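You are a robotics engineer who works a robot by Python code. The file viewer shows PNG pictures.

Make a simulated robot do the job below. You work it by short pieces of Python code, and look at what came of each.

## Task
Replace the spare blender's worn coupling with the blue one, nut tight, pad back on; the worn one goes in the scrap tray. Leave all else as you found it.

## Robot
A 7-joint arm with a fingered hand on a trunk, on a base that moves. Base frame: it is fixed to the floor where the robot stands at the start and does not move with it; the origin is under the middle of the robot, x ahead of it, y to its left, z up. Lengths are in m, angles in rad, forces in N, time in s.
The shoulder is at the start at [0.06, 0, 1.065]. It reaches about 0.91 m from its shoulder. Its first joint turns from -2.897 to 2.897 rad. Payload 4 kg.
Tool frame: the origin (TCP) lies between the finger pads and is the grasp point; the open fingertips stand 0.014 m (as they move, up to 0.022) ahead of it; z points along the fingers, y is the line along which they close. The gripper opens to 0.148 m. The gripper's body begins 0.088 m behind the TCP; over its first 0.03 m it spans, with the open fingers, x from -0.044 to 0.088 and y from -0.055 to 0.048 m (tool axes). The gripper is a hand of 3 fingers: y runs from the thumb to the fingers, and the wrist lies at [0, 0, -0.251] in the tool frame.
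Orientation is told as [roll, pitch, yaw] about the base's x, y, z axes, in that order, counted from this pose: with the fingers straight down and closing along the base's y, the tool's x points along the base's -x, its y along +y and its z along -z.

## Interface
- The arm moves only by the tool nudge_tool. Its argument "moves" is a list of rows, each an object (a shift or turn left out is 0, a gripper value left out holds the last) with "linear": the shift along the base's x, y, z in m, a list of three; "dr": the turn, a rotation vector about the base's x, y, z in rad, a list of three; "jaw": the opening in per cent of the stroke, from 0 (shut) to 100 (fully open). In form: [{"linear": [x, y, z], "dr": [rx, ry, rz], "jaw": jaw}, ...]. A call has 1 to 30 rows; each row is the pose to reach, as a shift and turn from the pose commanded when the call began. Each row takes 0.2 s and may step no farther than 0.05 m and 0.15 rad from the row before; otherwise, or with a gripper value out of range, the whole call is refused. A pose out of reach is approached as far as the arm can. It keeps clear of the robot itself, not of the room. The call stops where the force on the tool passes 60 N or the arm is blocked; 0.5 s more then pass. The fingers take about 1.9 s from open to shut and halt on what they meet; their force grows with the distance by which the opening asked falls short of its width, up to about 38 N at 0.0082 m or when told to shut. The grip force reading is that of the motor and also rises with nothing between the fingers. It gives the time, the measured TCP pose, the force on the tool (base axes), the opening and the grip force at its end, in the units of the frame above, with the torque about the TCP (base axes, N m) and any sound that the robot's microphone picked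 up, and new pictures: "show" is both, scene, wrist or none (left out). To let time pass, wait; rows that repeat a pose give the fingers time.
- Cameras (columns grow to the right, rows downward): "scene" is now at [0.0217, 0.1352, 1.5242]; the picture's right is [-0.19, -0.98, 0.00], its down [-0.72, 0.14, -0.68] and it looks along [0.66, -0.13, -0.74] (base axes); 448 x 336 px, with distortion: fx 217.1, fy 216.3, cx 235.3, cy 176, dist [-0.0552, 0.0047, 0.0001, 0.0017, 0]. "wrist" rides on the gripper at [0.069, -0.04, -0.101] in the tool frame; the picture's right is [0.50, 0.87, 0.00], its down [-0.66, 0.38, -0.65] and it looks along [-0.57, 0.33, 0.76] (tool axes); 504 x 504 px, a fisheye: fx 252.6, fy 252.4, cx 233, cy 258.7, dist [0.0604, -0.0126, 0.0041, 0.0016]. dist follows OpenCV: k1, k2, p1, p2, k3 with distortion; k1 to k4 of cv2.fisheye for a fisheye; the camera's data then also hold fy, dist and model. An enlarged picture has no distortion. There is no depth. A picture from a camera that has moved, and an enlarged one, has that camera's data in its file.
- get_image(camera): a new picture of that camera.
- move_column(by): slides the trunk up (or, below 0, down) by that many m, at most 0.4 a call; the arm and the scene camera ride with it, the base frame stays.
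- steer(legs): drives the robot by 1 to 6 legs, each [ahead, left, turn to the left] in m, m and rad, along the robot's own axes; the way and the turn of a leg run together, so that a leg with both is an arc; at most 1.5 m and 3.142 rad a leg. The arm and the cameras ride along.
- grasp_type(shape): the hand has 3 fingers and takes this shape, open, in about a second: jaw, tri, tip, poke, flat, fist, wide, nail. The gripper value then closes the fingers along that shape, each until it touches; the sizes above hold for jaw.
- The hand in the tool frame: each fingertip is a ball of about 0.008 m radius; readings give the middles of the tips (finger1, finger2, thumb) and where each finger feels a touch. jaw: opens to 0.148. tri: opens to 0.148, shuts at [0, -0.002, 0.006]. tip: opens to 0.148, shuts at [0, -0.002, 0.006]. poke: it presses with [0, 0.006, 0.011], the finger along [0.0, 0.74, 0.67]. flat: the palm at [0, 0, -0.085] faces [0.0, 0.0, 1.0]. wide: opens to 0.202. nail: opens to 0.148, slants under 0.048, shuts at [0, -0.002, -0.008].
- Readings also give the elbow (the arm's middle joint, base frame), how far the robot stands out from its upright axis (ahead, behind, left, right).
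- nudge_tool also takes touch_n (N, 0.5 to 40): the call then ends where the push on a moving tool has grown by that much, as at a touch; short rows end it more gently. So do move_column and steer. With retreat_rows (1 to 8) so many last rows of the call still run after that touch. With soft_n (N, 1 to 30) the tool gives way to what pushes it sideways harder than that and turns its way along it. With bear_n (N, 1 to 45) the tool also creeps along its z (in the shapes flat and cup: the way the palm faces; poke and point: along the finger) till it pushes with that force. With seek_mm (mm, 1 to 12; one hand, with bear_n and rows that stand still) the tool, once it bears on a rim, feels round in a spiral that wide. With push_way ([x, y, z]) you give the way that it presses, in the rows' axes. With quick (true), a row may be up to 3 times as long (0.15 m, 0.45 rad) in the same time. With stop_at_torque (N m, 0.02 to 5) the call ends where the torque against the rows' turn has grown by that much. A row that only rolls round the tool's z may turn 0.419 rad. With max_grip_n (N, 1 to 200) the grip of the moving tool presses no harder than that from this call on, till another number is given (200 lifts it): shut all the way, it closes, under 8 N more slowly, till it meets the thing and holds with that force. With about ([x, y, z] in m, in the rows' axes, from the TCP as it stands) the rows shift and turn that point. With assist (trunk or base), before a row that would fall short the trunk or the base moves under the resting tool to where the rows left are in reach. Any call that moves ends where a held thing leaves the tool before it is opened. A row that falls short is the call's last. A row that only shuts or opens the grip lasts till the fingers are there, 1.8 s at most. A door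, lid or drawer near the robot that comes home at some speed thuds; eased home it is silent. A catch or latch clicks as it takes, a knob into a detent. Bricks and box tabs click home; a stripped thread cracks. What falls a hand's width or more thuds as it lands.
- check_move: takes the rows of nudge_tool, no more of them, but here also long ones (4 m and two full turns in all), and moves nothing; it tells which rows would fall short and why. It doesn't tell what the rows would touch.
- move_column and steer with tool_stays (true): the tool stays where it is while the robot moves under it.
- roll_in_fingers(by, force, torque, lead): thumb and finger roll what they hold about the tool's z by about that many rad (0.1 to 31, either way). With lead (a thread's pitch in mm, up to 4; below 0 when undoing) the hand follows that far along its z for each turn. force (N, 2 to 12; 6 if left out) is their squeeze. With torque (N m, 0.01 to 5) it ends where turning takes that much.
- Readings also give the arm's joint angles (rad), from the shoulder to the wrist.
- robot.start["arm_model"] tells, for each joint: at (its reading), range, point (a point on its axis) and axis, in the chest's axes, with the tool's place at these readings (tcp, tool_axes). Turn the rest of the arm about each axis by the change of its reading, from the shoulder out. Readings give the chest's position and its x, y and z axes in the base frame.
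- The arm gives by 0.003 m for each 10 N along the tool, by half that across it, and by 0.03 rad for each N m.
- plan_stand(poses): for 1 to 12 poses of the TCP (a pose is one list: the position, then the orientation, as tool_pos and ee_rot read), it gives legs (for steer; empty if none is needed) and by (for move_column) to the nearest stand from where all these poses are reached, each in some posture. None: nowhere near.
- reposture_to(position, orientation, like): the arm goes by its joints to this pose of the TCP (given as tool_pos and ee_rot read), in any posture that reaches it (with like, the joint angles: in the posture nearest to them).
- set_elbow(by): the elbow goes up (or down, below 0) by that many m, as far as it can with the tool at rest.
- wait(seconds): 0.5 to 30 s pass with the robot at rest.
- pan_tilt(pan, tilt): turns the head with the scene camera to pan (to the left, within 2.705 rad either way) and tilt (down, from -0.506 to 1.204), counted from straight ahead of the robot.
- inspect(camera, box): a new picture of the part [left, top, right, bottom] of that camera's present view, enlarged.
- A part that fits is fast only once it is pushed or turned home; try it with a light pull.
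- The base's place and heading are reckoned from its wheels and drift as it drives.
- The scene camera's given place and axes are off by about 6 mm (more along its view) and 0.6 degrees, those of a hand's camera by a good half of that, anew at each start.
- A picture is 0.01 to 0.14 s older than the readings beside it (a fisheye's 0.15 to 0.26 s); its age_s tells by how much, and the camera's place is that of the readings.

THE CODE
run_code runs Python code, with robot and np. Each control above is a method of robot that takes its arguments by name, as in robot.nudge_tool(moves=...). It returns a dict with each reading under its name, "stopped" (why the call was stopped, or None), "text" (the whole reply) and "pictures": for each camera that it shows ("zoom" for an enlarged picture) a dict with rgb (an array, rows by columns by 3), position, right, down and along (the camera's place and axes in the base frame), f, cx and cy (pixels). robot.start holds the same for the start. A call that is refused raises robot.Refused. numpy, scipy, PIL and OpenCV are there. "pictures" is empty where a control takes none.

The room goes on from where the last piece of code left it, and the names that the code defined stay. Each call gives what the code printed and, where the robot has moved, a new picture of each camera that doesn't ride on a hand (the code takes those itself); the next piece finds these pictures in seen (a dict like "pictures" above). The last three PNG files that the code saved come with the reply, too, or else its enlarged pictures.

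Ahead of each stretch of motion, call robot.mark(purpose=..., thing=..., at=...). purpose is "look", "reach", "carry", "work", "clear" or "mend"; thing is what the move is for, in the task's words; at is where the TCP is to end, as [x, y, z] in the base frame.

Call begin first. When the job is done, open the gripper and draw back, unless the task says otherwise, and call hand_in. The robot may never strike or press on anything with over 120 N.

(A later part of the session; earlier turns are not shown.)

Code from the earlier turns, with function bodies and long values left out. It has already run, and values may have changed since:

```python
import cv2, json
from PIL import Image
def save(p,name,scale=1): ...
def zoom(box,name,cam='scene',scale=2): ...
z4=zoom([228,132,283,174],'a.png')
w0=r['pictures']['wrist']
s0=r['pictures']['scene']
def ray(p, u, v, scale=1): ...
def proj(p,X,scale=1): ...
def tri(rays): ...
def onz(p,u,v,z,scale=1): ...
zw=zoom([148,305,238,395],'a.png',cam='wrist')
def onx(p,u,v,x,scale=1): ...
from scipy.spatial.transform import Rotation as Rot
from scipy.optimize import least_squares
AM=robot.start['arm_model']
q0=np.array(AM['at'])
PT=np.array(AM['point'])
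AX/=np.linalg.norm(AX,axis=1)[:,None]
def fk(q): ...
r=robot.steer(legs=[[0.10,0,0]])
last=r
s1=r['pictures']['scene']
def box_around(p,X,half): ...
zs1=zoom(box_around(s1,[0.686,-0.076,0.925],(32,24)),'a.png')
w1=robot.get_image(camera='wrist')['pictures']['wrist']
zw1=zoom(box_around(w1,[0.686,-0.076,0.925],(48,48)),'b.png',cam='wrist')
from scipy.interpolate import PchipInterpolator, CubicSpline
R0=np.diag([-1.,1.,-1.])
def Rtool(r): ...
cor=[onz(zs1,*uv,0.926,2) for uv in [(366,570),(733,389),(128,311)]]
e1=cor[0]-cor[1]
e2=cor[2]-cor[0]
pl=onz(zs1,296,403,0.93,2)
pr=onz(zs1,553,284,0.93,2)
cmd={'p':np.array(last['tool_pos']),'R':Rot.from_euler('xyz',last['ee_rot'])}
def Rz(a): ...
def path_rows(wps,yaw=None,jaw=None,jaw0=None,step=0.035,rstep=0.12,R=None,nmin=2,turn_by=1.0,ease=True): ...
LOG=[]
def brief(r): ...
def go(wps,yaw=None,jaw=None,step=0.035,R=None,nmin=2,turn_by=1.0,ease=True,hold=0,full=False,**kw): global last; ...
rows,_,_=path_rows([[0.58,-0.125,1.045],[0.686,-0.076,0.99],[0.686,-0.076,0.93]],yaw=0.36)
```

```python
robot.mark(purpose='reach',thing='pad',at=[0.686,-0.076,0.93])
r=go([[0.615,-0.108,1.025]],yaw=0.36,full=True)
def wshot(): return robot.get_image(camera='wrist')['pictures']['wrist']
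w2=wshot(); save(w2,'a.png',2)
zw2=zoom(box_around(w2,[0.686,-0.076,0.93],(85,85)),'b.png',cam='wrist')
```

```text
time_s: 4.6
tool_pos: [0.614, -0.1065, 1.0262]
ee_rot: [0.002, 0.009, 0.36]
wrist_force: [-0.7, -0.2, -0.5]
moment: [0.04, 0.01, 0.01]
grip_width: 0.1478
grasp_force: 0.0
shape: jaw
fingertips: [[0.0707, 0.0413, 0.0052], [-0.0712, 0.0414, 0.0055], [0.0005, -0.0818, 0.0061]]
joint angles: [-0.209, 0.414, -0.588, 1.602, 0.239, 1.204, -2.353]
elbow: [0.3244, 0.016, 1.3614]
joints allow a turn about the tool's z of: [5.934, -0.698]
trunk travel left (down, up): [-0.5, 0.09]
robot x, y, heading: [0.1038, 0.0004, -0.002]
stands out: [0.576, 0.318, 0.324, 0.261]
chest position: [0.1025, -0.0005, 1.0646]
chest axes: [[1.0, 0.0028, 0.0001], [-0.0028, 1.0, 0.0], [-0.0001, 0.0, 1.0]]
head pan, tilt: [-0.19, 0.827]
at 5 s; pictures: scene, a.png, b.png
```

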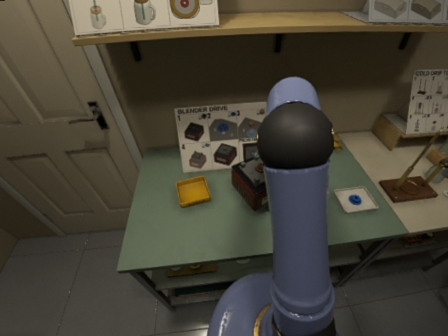

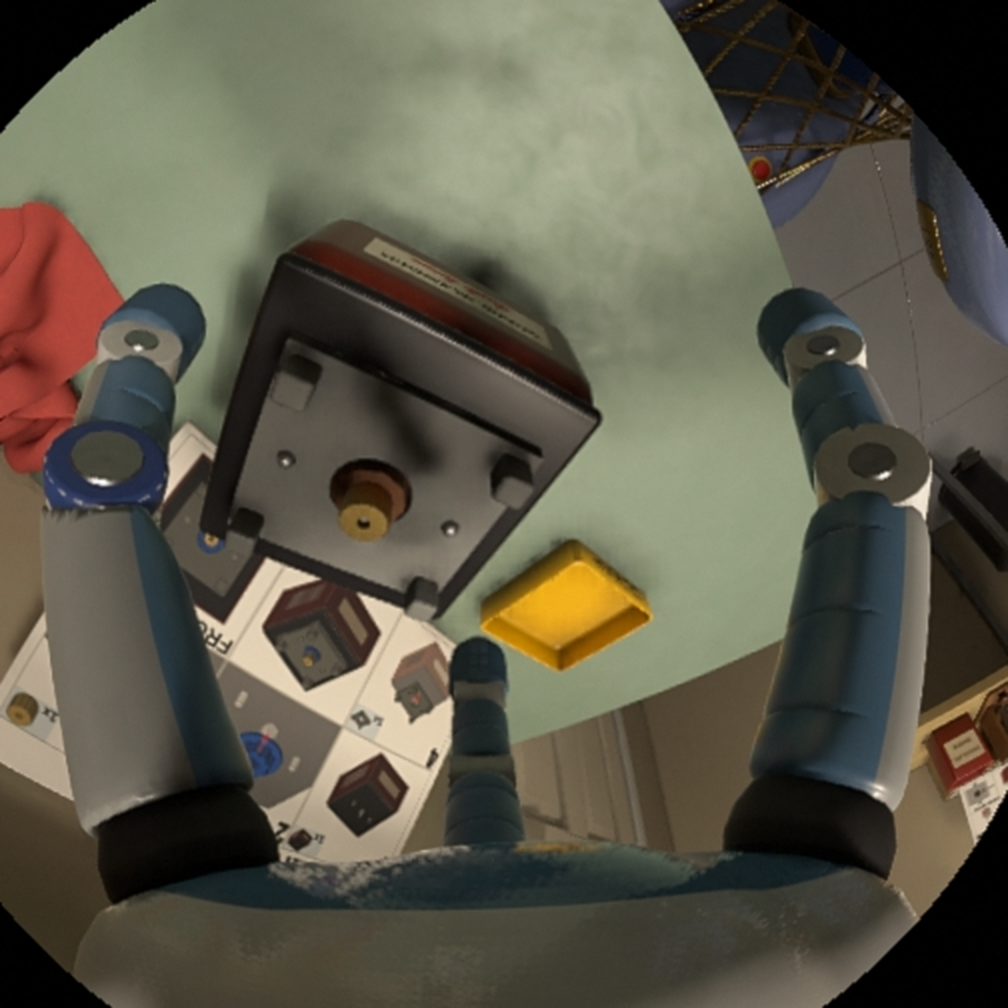

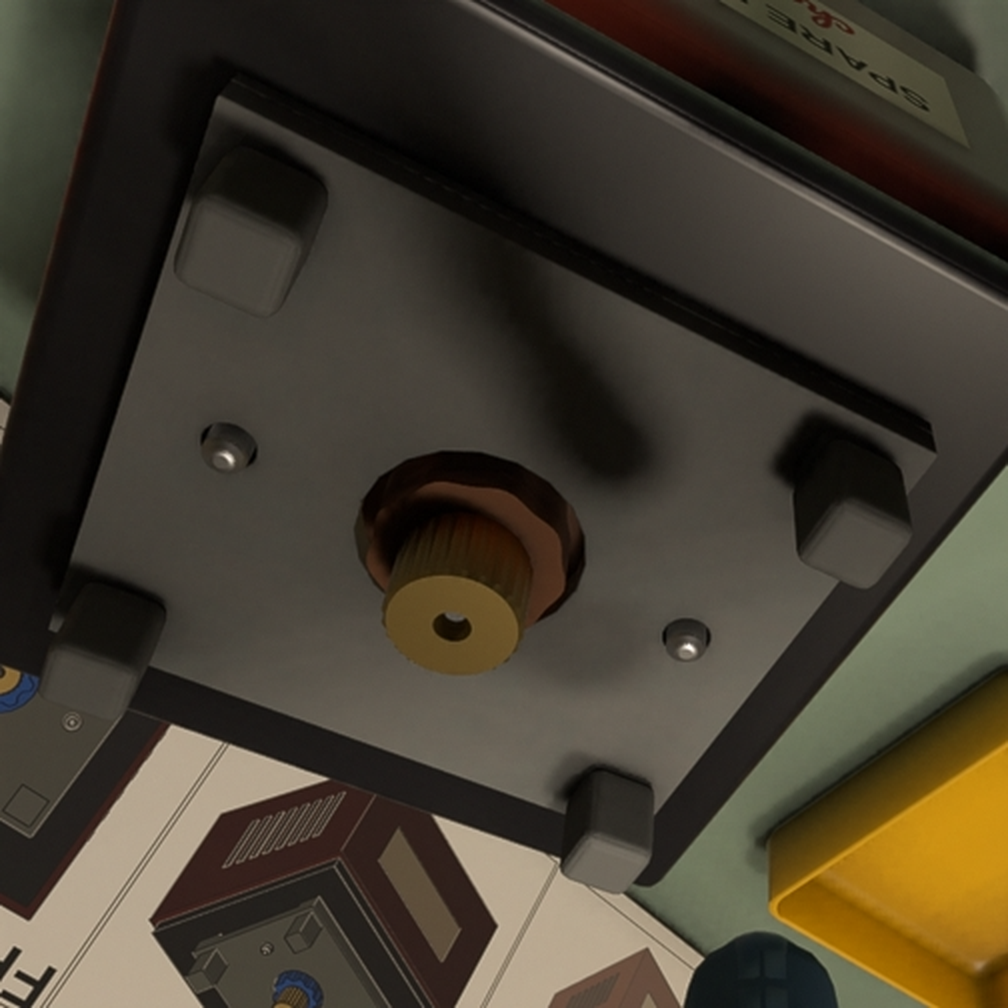

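```python
OBS={ # name: list of (picture,u,v)
'nut':[(z4,430,262),(zw,514,844),(zs1,433,290),(zw1,475,600),(zw2,453,625)],
'pinL':[(z4,285,378),(zw,716,769),(zs1,296,401),(zw2,686,650)],
'pinR':[(z4,561,262),(zw,334,743),(zs1,553,282),(zw1,282,498),(zw2,224,459)],
'postNL':[(z4,367,440),(zw,766,750),(zs1,377,476),(zw2,853,543)],
'postNR':[(z4,695,298),(zw,284,716),(zs1,685,331),(zw1,244,462),(zw2,237,254)],
'postFL':[(z4,167,240),(zw,723,930),(zs1,184,268),(zw2,605,862)],
'postFR':[(z4,483,112),(zw,289,903),(zs1,479,140),(zw1,232,668),(zw2,85,682)],
'cNL':[(z4,354,549),(zw,826,646),(zs1,366,570),(zw2,936,451)],
'cNR':[(z4,747,369),(zw,246,604),(zs1,733,389),(zw1,202,338),(zw2,218,96)],
'cNLb':[(z4,354,571),(zw,828,603),(zs1,366,592),(zw2,931,424)],
'cNRb':[(z4,745,393),(zw,254,561),(zs1,731,410),(zw1,210,296),(zw2,235,77)],
}
for k,v in OBS.items():
    X,e=tri([ray(p,u,w,2) for p,u,w in v if p['position'][2]<1.4]);
    X2,e2=tri([ray(p,u,w,2) for p,u,w in v]); print(k,X,np.round(e,4),X2,np.round(e2,4))
print(w2['position'],w2['right'],w2['down'],w2['along'])
Rr=Rtool(last); print(Rr.T@(w2['position']-np.array(last['tool_pos'])), Rr.T@w2['right'],Rr.T@w2['down'],Rr.T@w2['along'])
```

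```text
nut [ 0.6976 -0.0791  0.9536] [0.0008 0.0003 0.0009] [ 0.6952 -0.0761  0.9469] [0.0113 0.0073 0.0096 0.0076 0.0064]
pinL [ 0.6836 -0.0354  0.9327] [0.0007 0.0007] [ 0.6796 -0.0325  0.9244] [0.0092 0.0097 0.0076 0.0077]
pinR [ 0.715  -0.1203  0.9335] [0.0006 0.0002 0.0007] [ 0.7109 -0.1181  0.9277] [0.0116 0.007  0.0099 0.0075 0.0073]
postNL [ 0.6375 -0.045   0.9467] [0.001 0.001] [ 0.6341 -0.0425  0.9393] [0.0073 0.0086 0.0065 0.0059]
postNR [ 0.6732 -0.1444  0.9489] [0.001  0.0011 0.0007] [ 0.6709 -0.142   0.9424] [0.0099 0.0061 0.0095 0.0079 0.0059]
postFL [ 0.7231 -0.0131  0.9517] [0.0017 0.0017] [ 0.7194 -0.0094  0.9432] [0.0097 0.0103 0.0084 0.0085]
postFR [ 0.7571 -0.1117  0.9537] [0.0005 0.0002 0.0007] [ 0.7551 -0.1081  0.9465] [0.0118 0.0079 0.0112 0.0077 0.0076]
cNL [ 0.6215 -0.0395  0.9283] [0.0013 0.0013] [ 0.6179 -0.0363  0.9197] [0.0088 0.0098 0.0058 0.0058]
cNR [ 0.667  -0.1593  0.9295] [0.0004 0.0003 0.0003] [ 0.6646 -0.1569  0.9224] [0.0113 0.0074 0.0093 0.0078 0.0059]
cNLb [ 0.6217 -0.039   0.9184] [0.001 0.001] [ 0.6178 -0.0366  0.9108] [0.008  0.009  0.0058 0.0058]
cNRb [ 0.6679 -0.1591  0.9193] [0.0003 0.0003 0.0002] [ 0.6647 -0.1573  0.9131] [0.0109 0.007  0.0088 0.0073 0.0059]
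[ 0.5659 -0.1677  1.1263] [-0.7721  0.6354  0.0047] [0.4847 0.5842 0.6509] [ 0.4108  0.505  -0.7591]
[ 0.0675 -0.0401 -0.0996] [0.4988 0.8667 0.0015] [-0.6535  0.3773 -0.6561] [-0.5692  0.3264  0.7547]
at 5 s; pictures: none, as the robot has not moved
```

```python
CAMP=np.array([0.0673,-0.0402,-0.0996])
def totool(p,r):
    q=dict(p); Rr=Rtool(r)
    q['position']=Rr.T@(np.array(p['position'])-np.array(r['tool_pos']))
    for k in ('right','down','along'): q[k]=Rr.T@np.array(p[k])
    return q
wt=totool(w2,last)
print(proj(wt,last['fingertips'],2))
# thumb plane x=+0.009 side
for uv in [(141,341),(106,458),(150,820),(152,320)]:
    o,d=ray(wt,*uv,2); print(uv,[ (o+d*(x-o[0])/d[0]) for x in (0.0,0.009)])
for uv in [(218,96),(936,451),(62,585),(640,838),(557,855),(130,707)]:
    print(uv,onz(zw2,*uv,0.929,2))
zf=zoom([20,130,120,260],'a.png',cam='wrist')
```

```text
[[771.2434 349.0229]
 [470.9194 658.1215]
 [173.6059 343.7053]]
(141, 341) [array([ 0.    , -0.0887,  0.0024]), array([ 0.009 , -0.0823, -0.0112])]
(106, 458) [array([ 0.    , -0.0742, -0.036 ]), array([ 0.009 , -0.0696, -0.0444])]
(150, 820) [array([ 0.    , -0.0437, -0.0879]), array([ 0.009 , -0.0432, -0.0895])]
(152, 320) [array([ 0.    , -0.0919,  0.0131]), array([ 0.009, -0.085, -0.002])]
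(218, 96) [ 0.6672 -0.1595  0.929 ]
(936, 451) [ 0.6213 -0.0415  0.929 ]
(62, 585) [ 0.7658 -0.1217  0.929 ]
(640, 838) [0.7311 0.0033 0.929 ]
(557, 855) [ 0.7496 -0.0044  0.929 ]
(130, 707) [ 0.7837 -0.0945  0.929 ]
at 5 s; pictures: a.png
```

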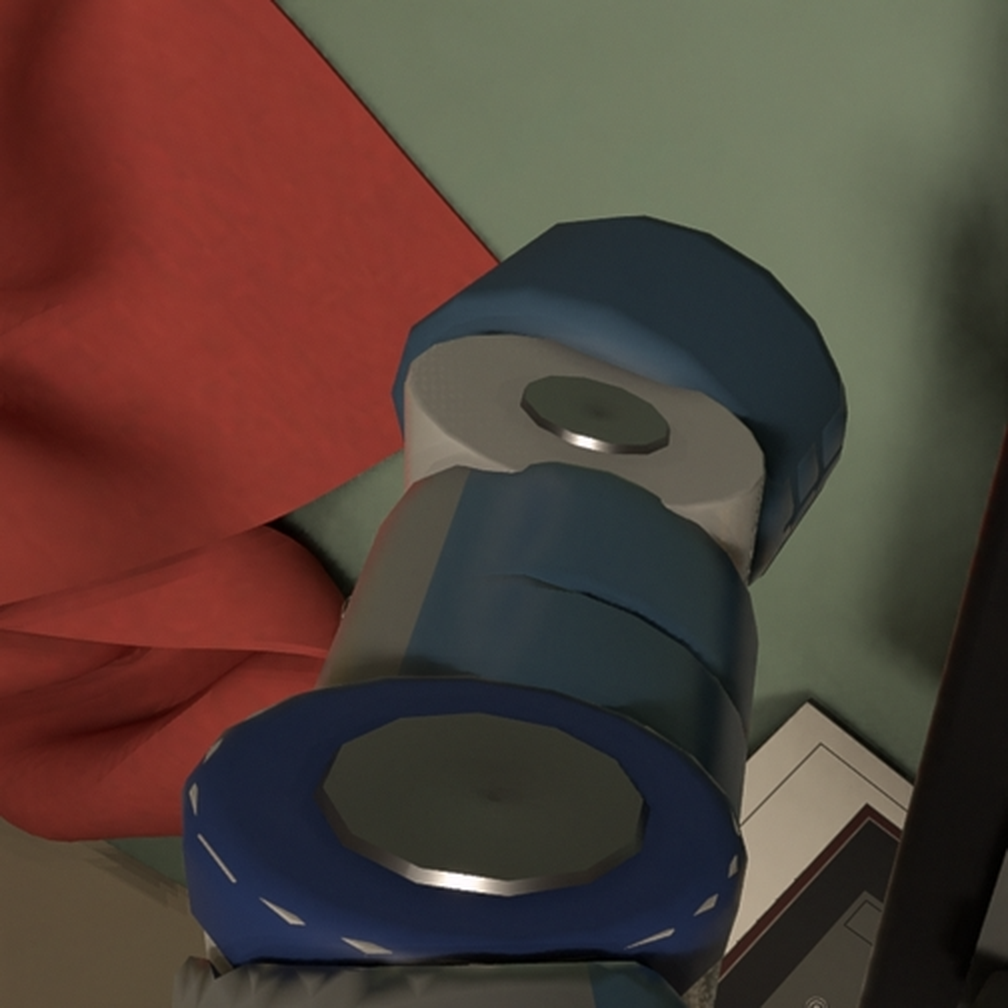

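```python
robot.mark(purpose='reach',thing='pad',at=[0.698,-0.079,0.934])
r=go([[0.675,-0.087,0.998],[0.698,-0.079,0.972]],yaw=0.366)
w3=wshot(); save(w3,'a.png',2); r3=last
zw3=zoom(box_around(w3,[0.698,-0.079,0.93],(125,125)),'b.png',cam='wrist')
```

```text
{'stopped': None, 'time_s': 6.0, 'tool_pos': [0.6978, -0.0787, 0.9719], 'ee_rot': [-0.003, 0.005, 0.368], 'wrist_force': [-0.6, 0.2, -0.1], 'moment': [-0.01, -0.01, 0.0], 'grip_width': 0.1478, 'grasp_force': 0.0}
at 6 s; pictures: scene, a.png, b.png
```

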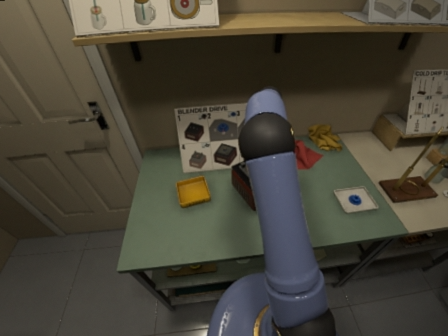

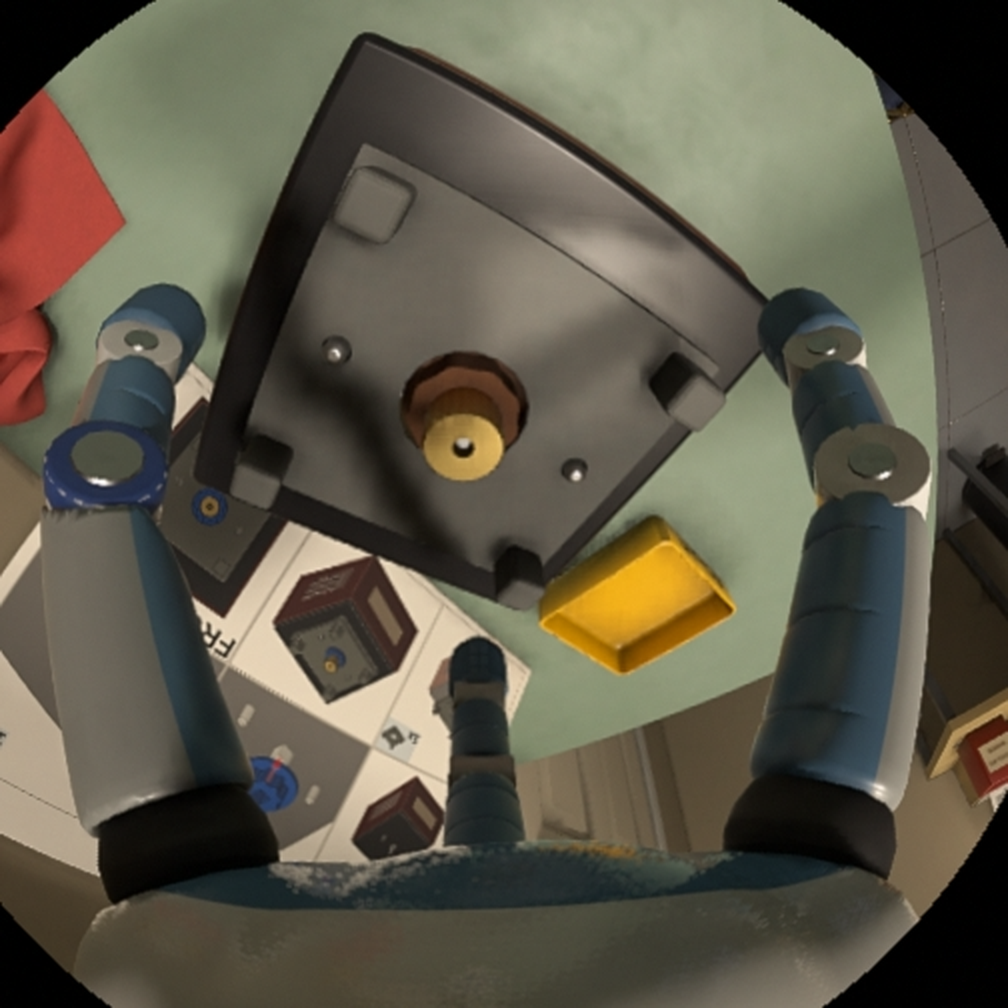

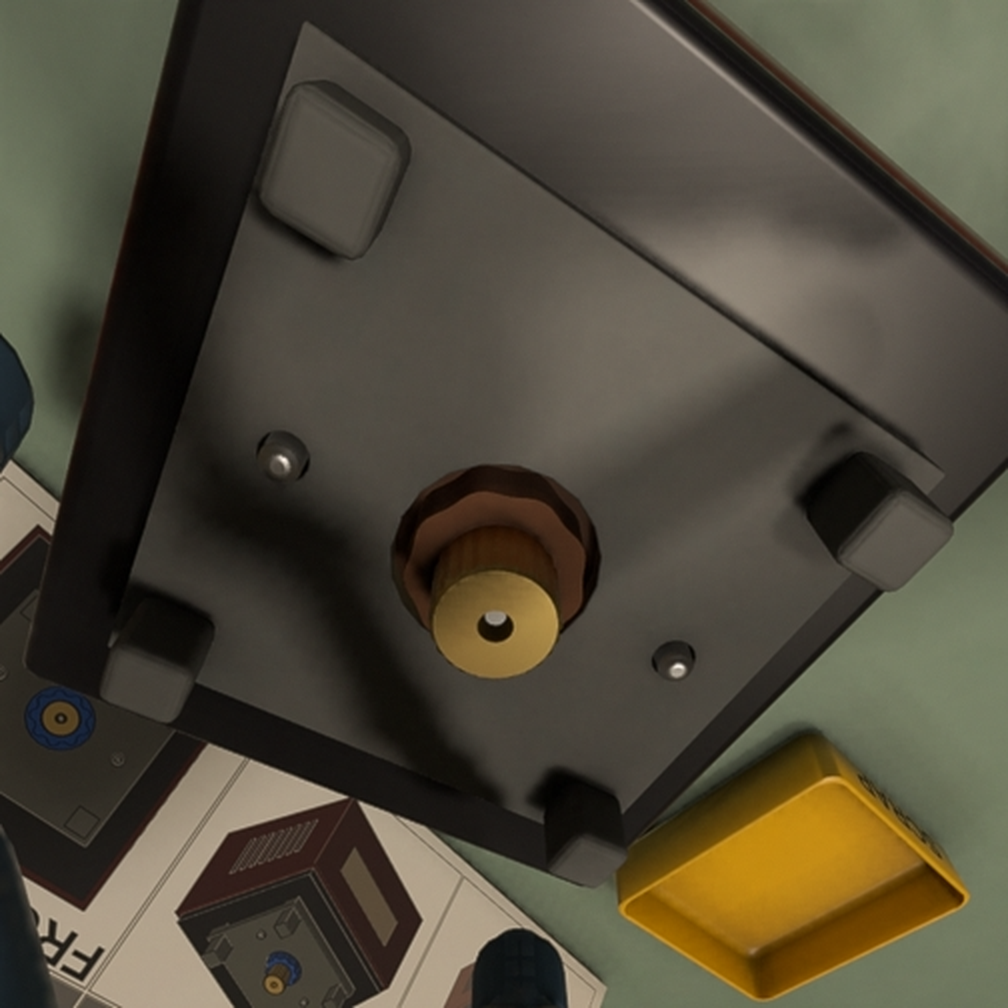

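```python
add={'nut':(495,626),'pinL':(678,670),'pinR':(281,466),'postNL':(897,537),'postNR':(334,168),'postFL':(587,859),'postFR':(143,683),'cNL':(945,474),'cNR':(305,21)}
for k,v in add.items(): OBS[k].append((zw3,)+v)
for k,v in OBS.items():
    X,e=tri([ray(p,u,w,2) for p,u,w in v if p['position'][2]<1.4]); print(k,X,np.round(e,4))
    if k in add: print('    last2',tri([ray(p,u,w,2) for p,u,w in v[-2:]]))
C=np.array([0.698,-0.079,0.929]); Rb=Rz(0.366)
for nm,uv in [('cNR',(305,21)),('cNL',(945,474)),('R edge',(128,580)),('L edge',(860,582)),('L edge',(625,812)),('far edge',(197,683)),('far edge',(543,826)),('holeR',(283,456)),('holeL',(674,661))]:
    print(nm,Rb.inv().apply(onz(zw3,*uv,0.929,2)-C))
for uv in [(391,560),(601,558),(495,464)]: print('bighole',Rb.inv().apply(onz(zw3,*uv,0.929,2)-C))
for uv in [(432,624),(559,624),(496,570),(496,679)]: print('nut',Rb.inv().apply(onz(zw3,*uv,0.9536,2)-C))
zp1=zoom(box_around(w3,[0.715,-0.1203,0.93],(21,21)),'a.png',cam='wrist')
zp2=zoom(box_around(w3,[0.698,-0.079,0.94],(42,42)),'b.png',cam='wrist')
```

```text
nut [ 0.6983 -0.0792  0.9531] [0.0012 0.0007 0.0005 0.0014]
    last2 (array([ 0.6995, -0.0792,  0.951 ]), [np.float64(0.0004155921367088236), np.float64(0.0004155921367087003)])
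pinL [ 0.6834 -0.0358  0.9326] [0.0012 0.0003 0.001 ]
    last2 (array([ 0.6833, -0.0366,  0.9327]), [np.float64(0.0004006980692211189), np.float64(0.0004006980692211485)])
pinR [ 0.7148 -0.1205  0.9336] [0.0008 0.0003 0.0006 0.0005]
    last2 (array([ 0.7147, -0.1211,  0.9341]), [np.float64(5.5681547928347033e-05), np.float64(5.568154792847668e-05)])
postNL [ 0.6365 -0.0463  0.947 ] [0.0017 0.0008 0.0016]
    last2 (array([ 0.6365, -0.0485,  0.9486]), [np.float64(0.0008204147607325531), np.float64(0.0008204147607326943)])
postNR [ 0.673  -0.1445  0.949 ] [0.0011 0.001  0.0006 0.0002]
    last2 (array([ 0.673 , -0.1449,  0.9492]), [np.float64(0.00022644770601965708), np.float64(0.00022644770601960696)])
postFL [ 0.7239 -0.0135  0.9505] [0.0029 0.0006 0.0023]
    last2 (array([ 0.7253, -0.013 ,  0.9479]), [np.float64(0.0007892159072420641), np.float64(0.0007892159072420984)])
postFR [ 0.7567 -0.112   0.9539] [0.0006 0.0004 0.0005 0.0005]
    last2 (array([ 0.7554, -0.1128,  0.9554]), [np.float64(1.6593061688345975e-05), np.float64(1.6593061688474006e-05)])
cNL [ 0.6219 -0.0397  0.9276] [0.0019 0.0008 0.0012]
    last2 (array([ 0.6221, -0.0398,  0.9261]), [np.float64(0.0001831655554885662), np.float64(0.00018316555548851602)])
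cNR [ 0.6676 -0.1591  0.9291] [0.0003 0.0003 0.0005 0.0003]
    last2 (array([ 0.6681, -0.1594,  0.9272]), [np.float64(0.0001248252080656), np.float64(0.00012482520806562307)])
cNLb [ 0.6217 -0.039   0.9184] [0.001 0.001]
cNRb [ 0.6679 -0.1591  0.9193] [0.0003 0.0003 0.0002]
cNR [-0.0568 -0.0639  0.    ]
cNL [-0.0571  0.0615  0.    ]
R edge [ 0.041 -0.064  0.   ]
L edge [-0.033   0.0649  0.    ]
L edge [0.0454 0.0629 0.    ]
far edge [ 0.0597 -0.0444  0.    ]
far edge [0.0604 0.0474 0.    ]
holeR [ 0.0011 -0.0457  0.    ]
holeL [0.0015 0.0443 0.    ]
bighole [ 0.0103 -0.0198  0.    ]
bighole [-0.011   0.0162  0.    ]
bighole [-0.017  -0.0116  0.    ]
nut [ 0.0048 -0.0117  0.0246]
nut [-0.0064  0.0075  0.0246]
nut [-0.01   -0.0073  0.0246]
nut [0.0095 0.004  0.0246]
at 6 s; pictures: a.png, b.png
```

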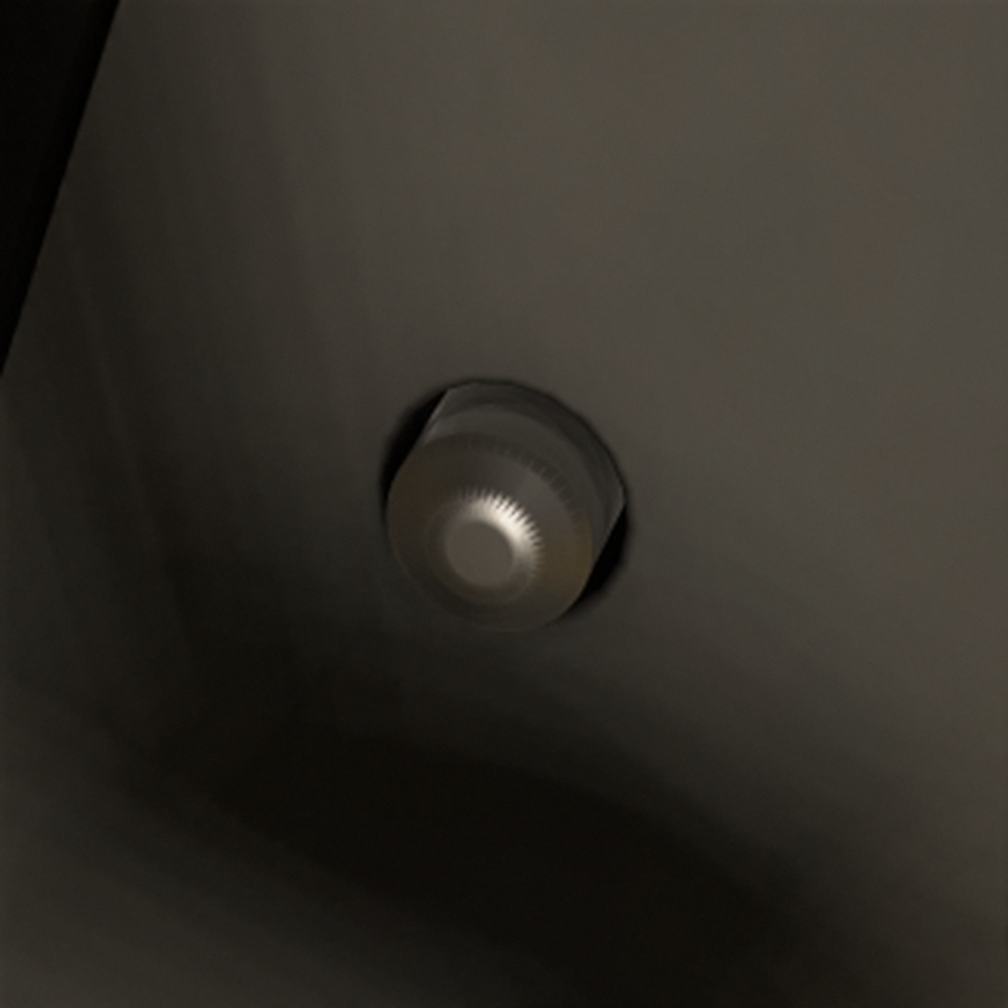

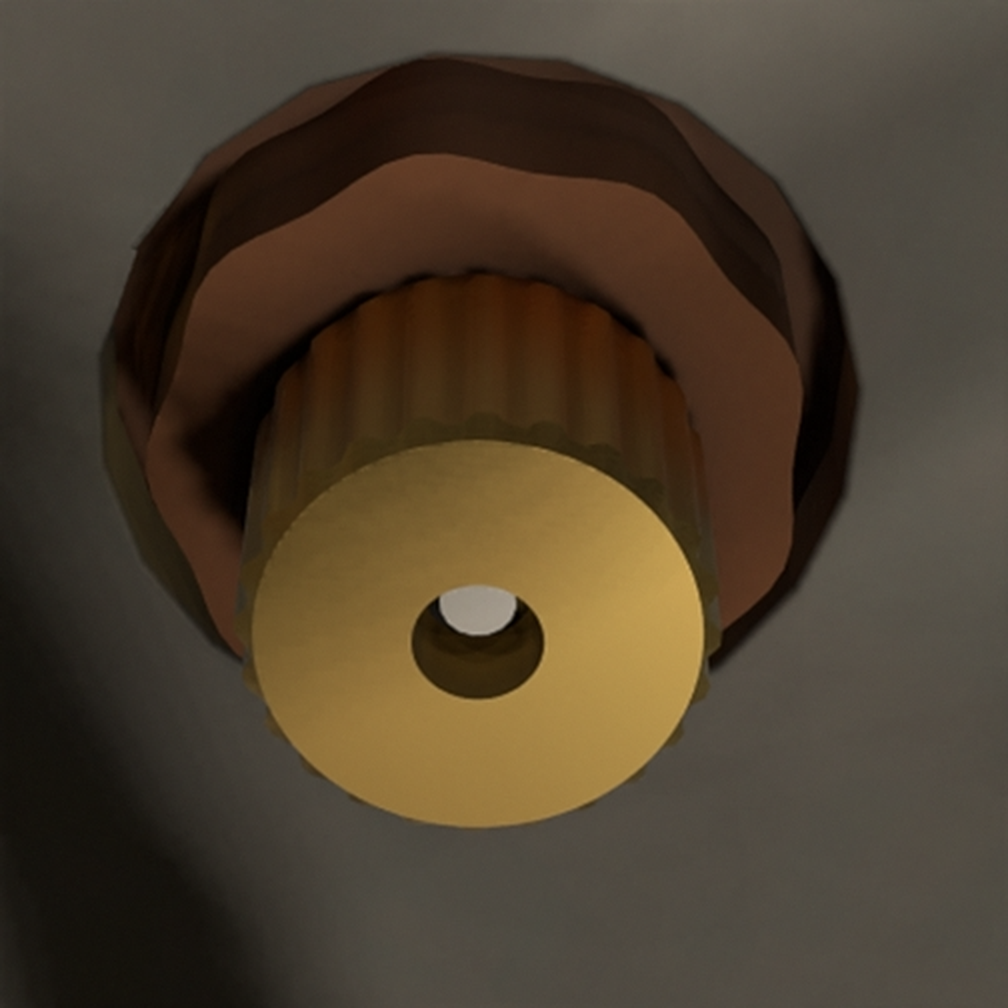

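```python
def draw(p,name,polys=(),pts=(),scale=2,gain=1.0):
    im=np.asarray(Image.fromarray(np.asarray(p['rgb']).astype(np.uint8)).resize((p['rgb'].shape[1]*scale,p['rgb'].shape[0]*scale),Image.LANCZOS)).astype(float)
    im=(255*np.clip(im/255,0,1)**(1/gain)).astype(np.uint8).copy()
    for pl in polys:
        uv=proj(p,pl,scale); cv2.polylines(im,[np.round(uv*16).astype(np.int32)],True,(0,255,0),1,cv2.LINE_AA,4)
    for X in pts:
        uv=proj(p,X,scale)[0]; cv2.drawMarker(im,(int(round(uv[0])),int(round(uv[1]))),(255,0,255),cv2.MARKER_CROSS,12,1)
    Image.fromarray(im).save(name); return im
def ballring(p,c,r):
    v=np.array(c)-p['position']; D=np.linalg.norm(v); v/=D
    a=np.cross(v,[0.3,0.5,0.8]); a/=np.linalg.norm(a); b=np.cross(v,a)
    t=np.linspace(0,2*np.pi,48,endpoint=False); rr=r/np.sqrt(1-(r/D)**2)
    return np.array(c)+rr*(np.outer(np.cos(t),a)+np.outer(np.sin(t),b))
def circ(c,r,n=48):
    t=np.linspace(0,2*np.pi,n,endpoint=False); return np.array(c)+r*np.stack([np.cos(t),np.sin(t),0*t],1)
def tipsW(r): return np.array(r['tool_pos'])+np.array(r['fingertips'])@Rtool(r).T
tw=tipsW(last)
for i,nm in enumerate('abc'):
    z=zoom(box_around(w3,tw[i],(45,45)),nm+'.png',cam='wrist')
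    draw(z,nm+'.png',[ballring(z,tw[i],0.008)],[tw[i]],gain=1.6)
```

```text
at 6 s; pictures: a.png, b.png, c.png
```

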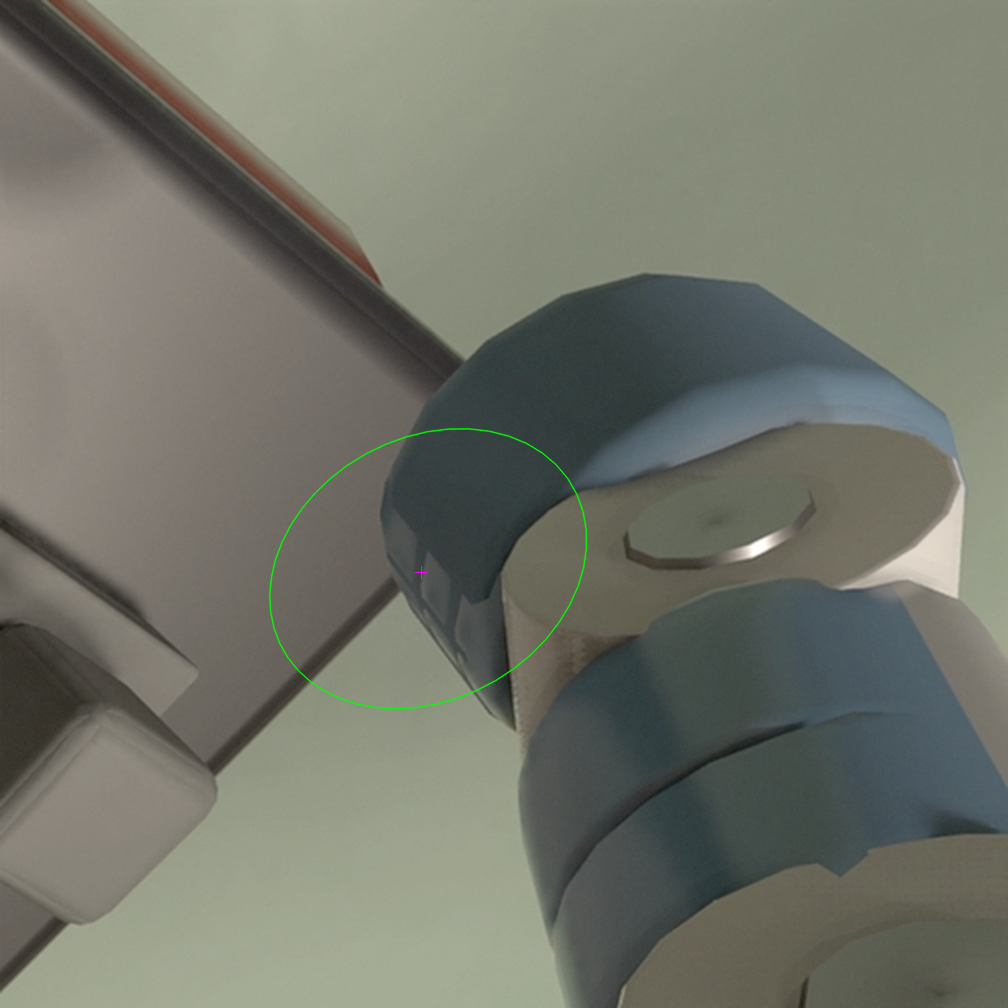

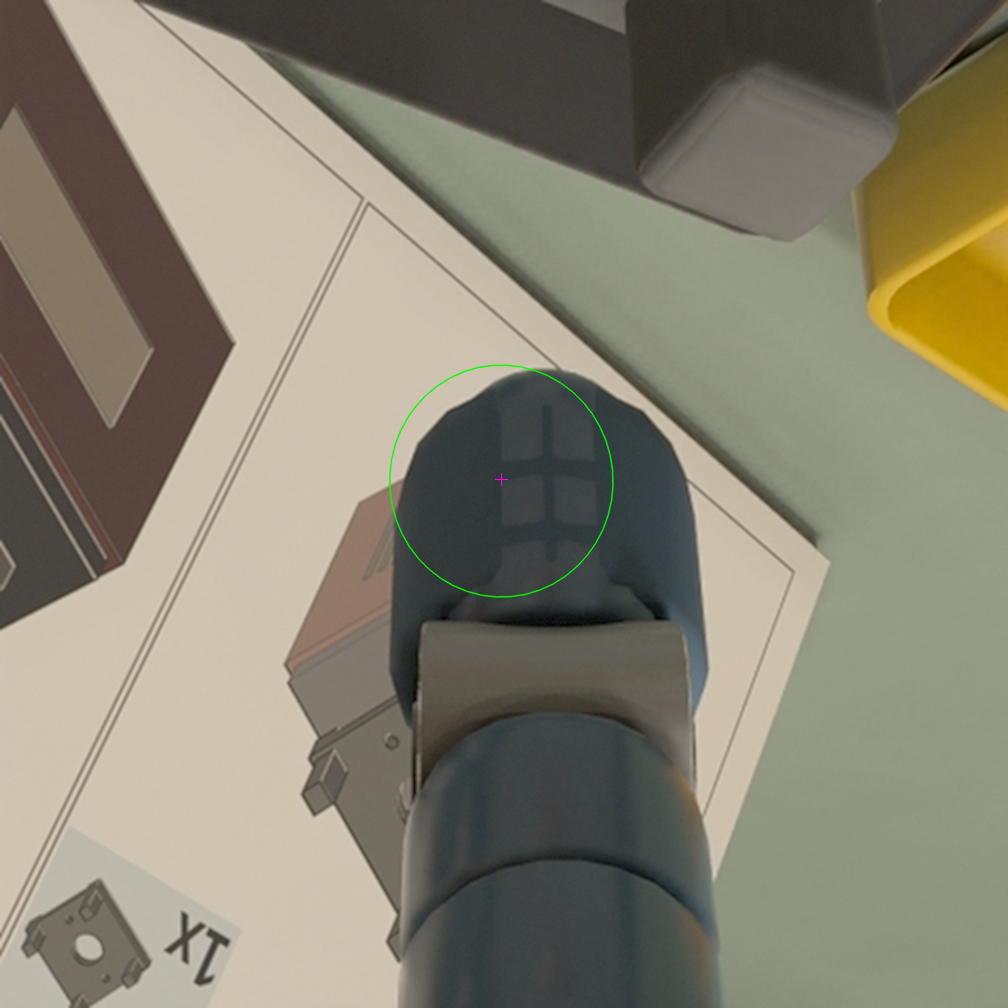

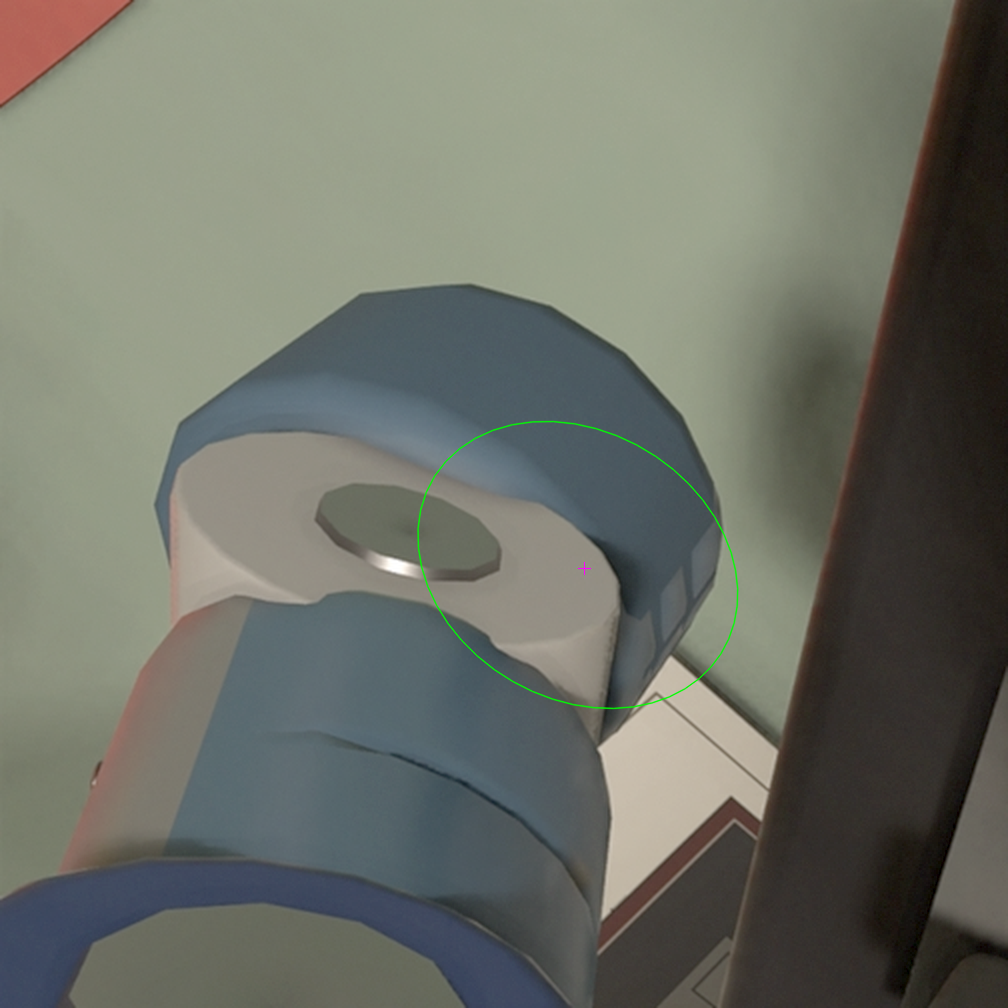

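```python
zA=zoom([15,140,115,260],'a.png',cam='wrist'); draw(zA,'a.png',gain=1.6)
zB=zoom([370,140,470,260],'b.png',cam='wrist'); draw(zB,'b.png',gain=1.6)
zC=zoom([185,312,295,428],'c.png',cam='wrist'); _=draw(zC,'c.png',gain=1.8)
```

```text
at 6 s; pictures: a.png, b.png, c.png
```

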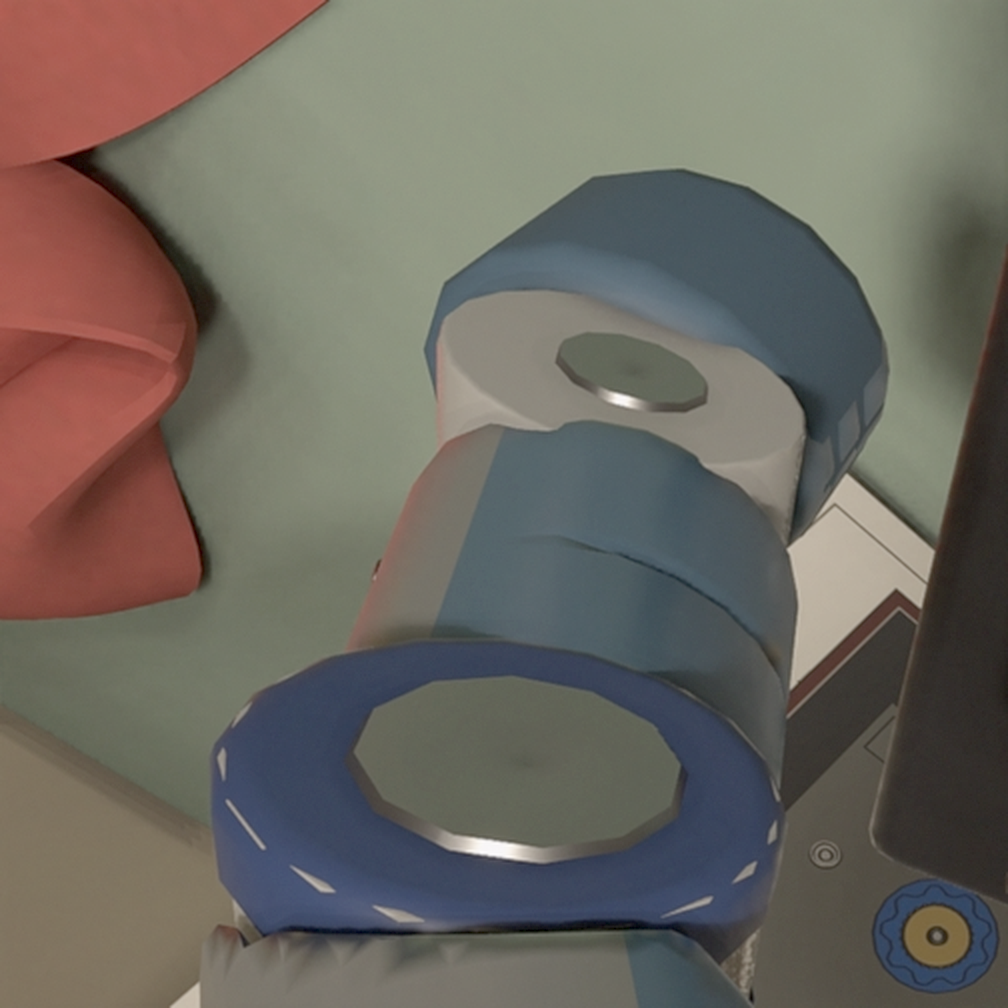

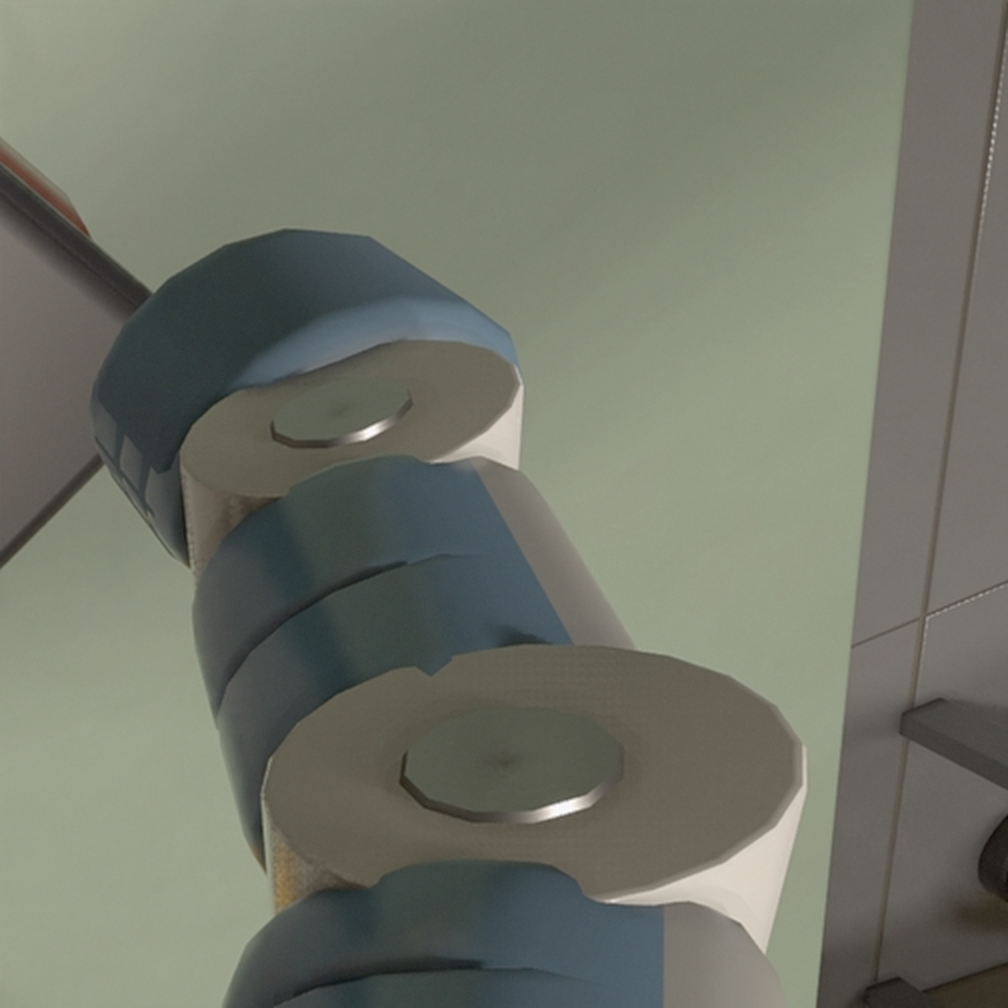

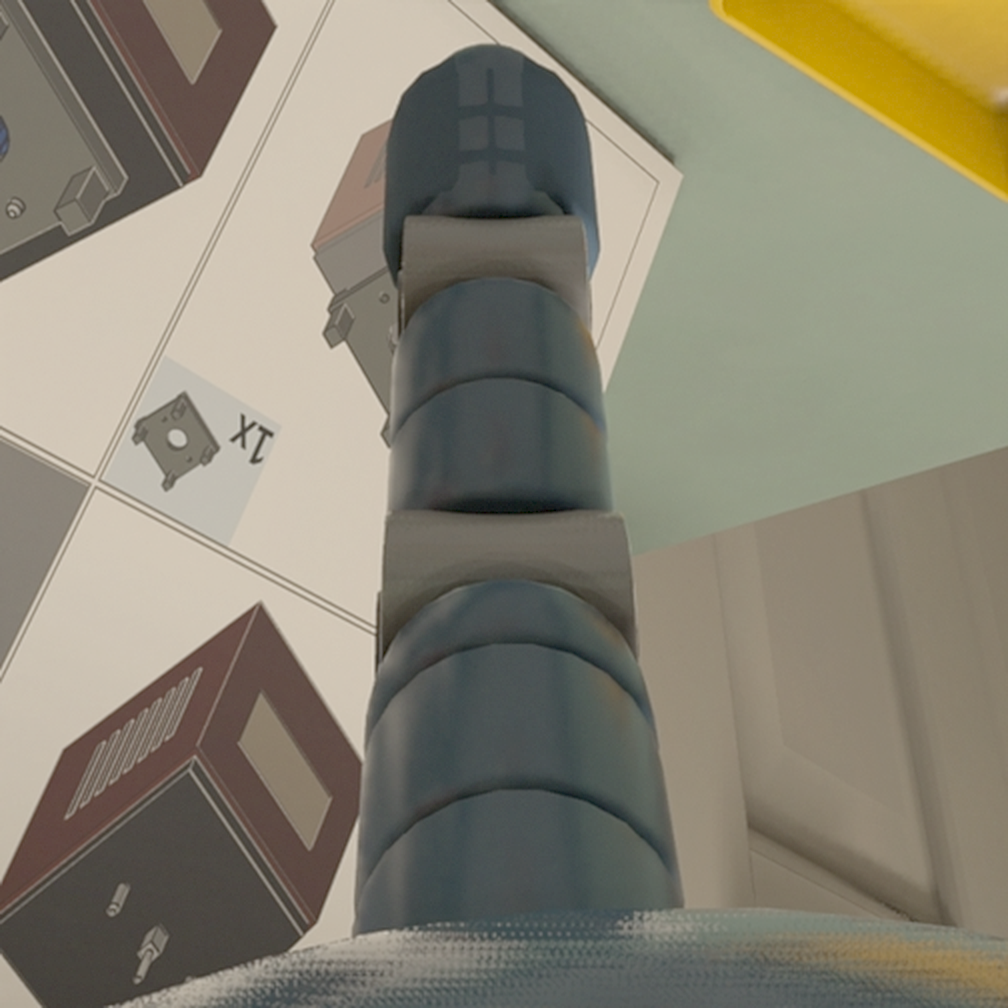

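```python
# nominal camera frame in tool axes
RC_T=np.stack([wt['right'],wt['down'],wt['along']],1); U,_,Vt=np.linalg.svd(RC_T); RC_T=U@Vt
def Rcam(p):
    M=np.stack([p['right'],p['down'],p['along']],1); U,_,Vt=np.linalg.svd(M); return U@Vt
def adj(p,x,dv=None):
    q=dict(p); M=Rcam(p); pos=np.array(p['position'])+M@x[:3]; M2=M@Rot.from_rotvec(x[3:6]).as_matrix()
    if dv is not None:
        tcp=np.array(p['position'])-M@RC_T.T@CAMP
        D=Rot.from_rotvec(dv[3:6]).as_matrix(); pos=tcp+dv[:3]+D@(pos-tcp); M2=D@M2
    q['position']=pos; q['right'],q['down'],q['along']=M2.T; return q
def intool(p):
    q=dict(p); q['position']=CAMP.copy(); q['right'],q['down'],q['along']=RC_T.T; return q
def fpt(i,r,z,w):
    a={0:np.radians(30),1:np.radians(150),2:np.radians(270)}[i]
    return np.array([r*np.cos(a)-w*np.sin(a),r*np.sin(a)+w*np.cos(a),z])
tA,tB,tC=intool(zA),intool(zB),intool(zC)
views={}
def vkey(p): return tuple(np.round(p['position'],4))
use=['nut','pinL','pinR','cNL','cNR']
for k in use:
    for p,u,v in OBS[k]:
        if p['position'][2]<1.4: views.setdefault(vkey(p),len(views))
def res(x):
    c=x[:6]; r1,z1,w1_,r2,z2,w2_,w3_=x[6:13]; out=[]
    def e(p,X,uv,s): q=adj(p,c); out.extend((proj(q,X,2)[0]-uv)/(2*p['f'])/s)
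    e(tA,fpt(2,r1,z1,w1_),(632,370),0.002); e(tB,fpt(0,r1,z1,-w1_),(340,410),0.002)
    e(tC,fpt(1,r1,z1,w1_),(398,310),0.003); e(tC,fpt(1,r1,z1,-w1_),(591,310),0.003)
    e(tB,fpt(0,r2,z2,-w2_),(506,763),0.002); e(tC,fpt(1,r2,z2,w2_),(378,630),0.004); e(tA,fpt(2,r2,z2,w3_),(523,762),0.002)
    q=adj(tC,c); n=np.array([-np.sin(np.radians(150)),np.cos(np.radians(150)),0])
    for uv,D in [((491,90),0.19),((494,216),0.175),((503,514),0.14),((520,925),0.12)]:
        o,d=ray(q,*uv,2); out.append(n@(o+d*D)/0.0004)
    out.extend(c[:3]/0.002); out.extend(c[3:]/0.004); out.append((w3_-0.011)/0.003)
    dv=x[13:13+6*len(views)].reshape(-1,6); X=x[13+6*len(views):].reshape(-1,3)
    for j,d in enumerate(dv): out.extend(d[:3]/(0.003 if j==0 else 0.0007)); out.extend(d[3:]/0.003)
    for k,Xk in zip(use,X):
        for p,u,v in OBS[k]:
            if p['position'][2]<1.4:
                q=adj(p,c,dv[views[vkey(p)]]); out.extend((proj(q,Xk,2)[0]-(u,v))/2.0)
    out.append((X[1,2]-X[2,2])/0.0002); out.append((X[3,2]-X[4,2])/0.0002); out.extend(((X[1]+X[2])/2-X[0])[:2]/0.0004)
    return np.array(out)
X0=[tri([ray(p,u,w,2) for p,u,w in OBS[k] if p['position'][2]<1.4])[0] for k in use]
x0=np.r_[np.zeros(6),0.082,-0.011,0.009,0.07,-0.044,0.009,0.011,np.zeros(6*len(views)),np.ravel(X0)]
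S=least_squares(res,x0,x_scale=1e-3); print(S.cost); CAL=S.x[:6].copy()
cov=np.linalg.inv(S.jac.T@S.jac); sd=np.sqrt(np.diag(cov))
print('cal',CAL,sd[:6]); print(S.x[6:13]); print(S.x[13:13+6*len(views)].reshape(-1,6)); print(dict(zip(use,S.x[13+6*len(views):].reshape(-1,3))),sd[-15:]); print(np.round(S.fun[:18],1))
```

```text
17.093663039609865
cal [-0.0034  0.0011  0.001   0.0046  0.0032  0.0015] [0.0003 0.0018 0.0019 0.0021 0.0021 0.0014]
[ 0.0823 -0.0147  0.0092  0.0699 -0.0479  0.0099  0.0105]
[[ 0.0009 -0.0007 -0.0005 -0.0012 -0.0008  0.0003]
 [-0.0001 -0.0001 -0.0002 -0.0007  0.0007 -0.0009]
 [-0.      0.     -0.0001  0.      0.0012 -0.0005]
 [ 0.      0.0001  0.0003 -0.0005  0.     -0.    ]]
{'nut': array([ 0.7032, -0.0793,  0.9487]), 'pinL': array([ 0.6869, -0.0362,  0.9293]), 'pinR': array([ 0.7196, -0.1215,  0.9292]), 'cNL': array([ 0.6246, -0.0405,  0.9252]), 'cNR': array([ 0.6712, -0.1607,  0.9252])} [0.0013 0.0014 0.0023 0.0013 0.0016 0.0024 0.0013 0.0014 0.0024 0.0012
 0.0015 0.0023 0.0012 0.0014 0.0023]
[ 1.9  0.5  2.1 -0.4 -0.4 -0.5 -0.3 -0.6 -1.6 -0.  -0.4  1.  -1.6 -0.1
 -0.7 -0.2  1.2  1.3]
at 6 s; pictures: none, as the robot has not moved
```

```python
robot.mark(purpose='reach',thing='pad',at=[0.7015,-0.0767,0.930])
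r=go([[0.7015,-0.0767,0.955],[0.7015,-0.0767,0.942]],step=0.02)
r=go([[0.7015,-0.0767,0.923]],step=0.003,ease=False,touch_n=2.0,full=True)
w4=wshot(); save(w4,'a.png',2); r4=last
zw4=zoom([100,15,400,315],'b.png',cam='wrist')
```

```text
{'stopped': None, 'time_s': 7.0, 'tool_pos': [0.7006, -0.0772, 0.942], 'ee_rot': [-0.002, 0.006, 0.367], 'wrist_force': [0.4, 0.2, -0.2], 'moment': [0.0, -0.04, 0.01], 'grip_width': 0.1478, 'grasp_force': 0.0}
time_s: 8.6
tool_pos: [0.7003, -0.0749, 0.9242]
ee_rot: [-0.002, 0.004, 0.367]
wrist_force: [0.6, -0.2, 0.6]
moment: [0.06, -0.01, -0.04]
grip_width: 0.1479
grasp_force: 0.1
shape: jaw
fingertips: [[0.0707, 0.0413, 0.0052], [-0.0724, 0.041, 0.0052], [0.0005, -0.0818, 0.0061]]
touch: [-, [-0.0594, 0.0413, -0.0196], -]
joint angles: [-0.176, 0.75, -0.511, 1.381, 0.38, 1.108, -2.325]
elbow: [0.4162, 0.0275, 1.2929]
joints allow a turn about the tool's z of: [5.76, -1.396]
trunk travel left (down, up): [-0.5, 0.09]
robot x, y, heading: [0.1038, 0.0004, -0.002]
stands out: [0.663, 0.318, 0.324, 0.261]
chest position: [0.1023, 0.0, 1.0643]
chest axes: [[1.0, 0.0028, -0.0001], [-0.0028, 1.0, 0.0], [0.0001, 0.0, 1.0]]
head pan, tilt: [-0.19, 0.827]
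at 9 s; pictures: scene, a.png, b.png
```

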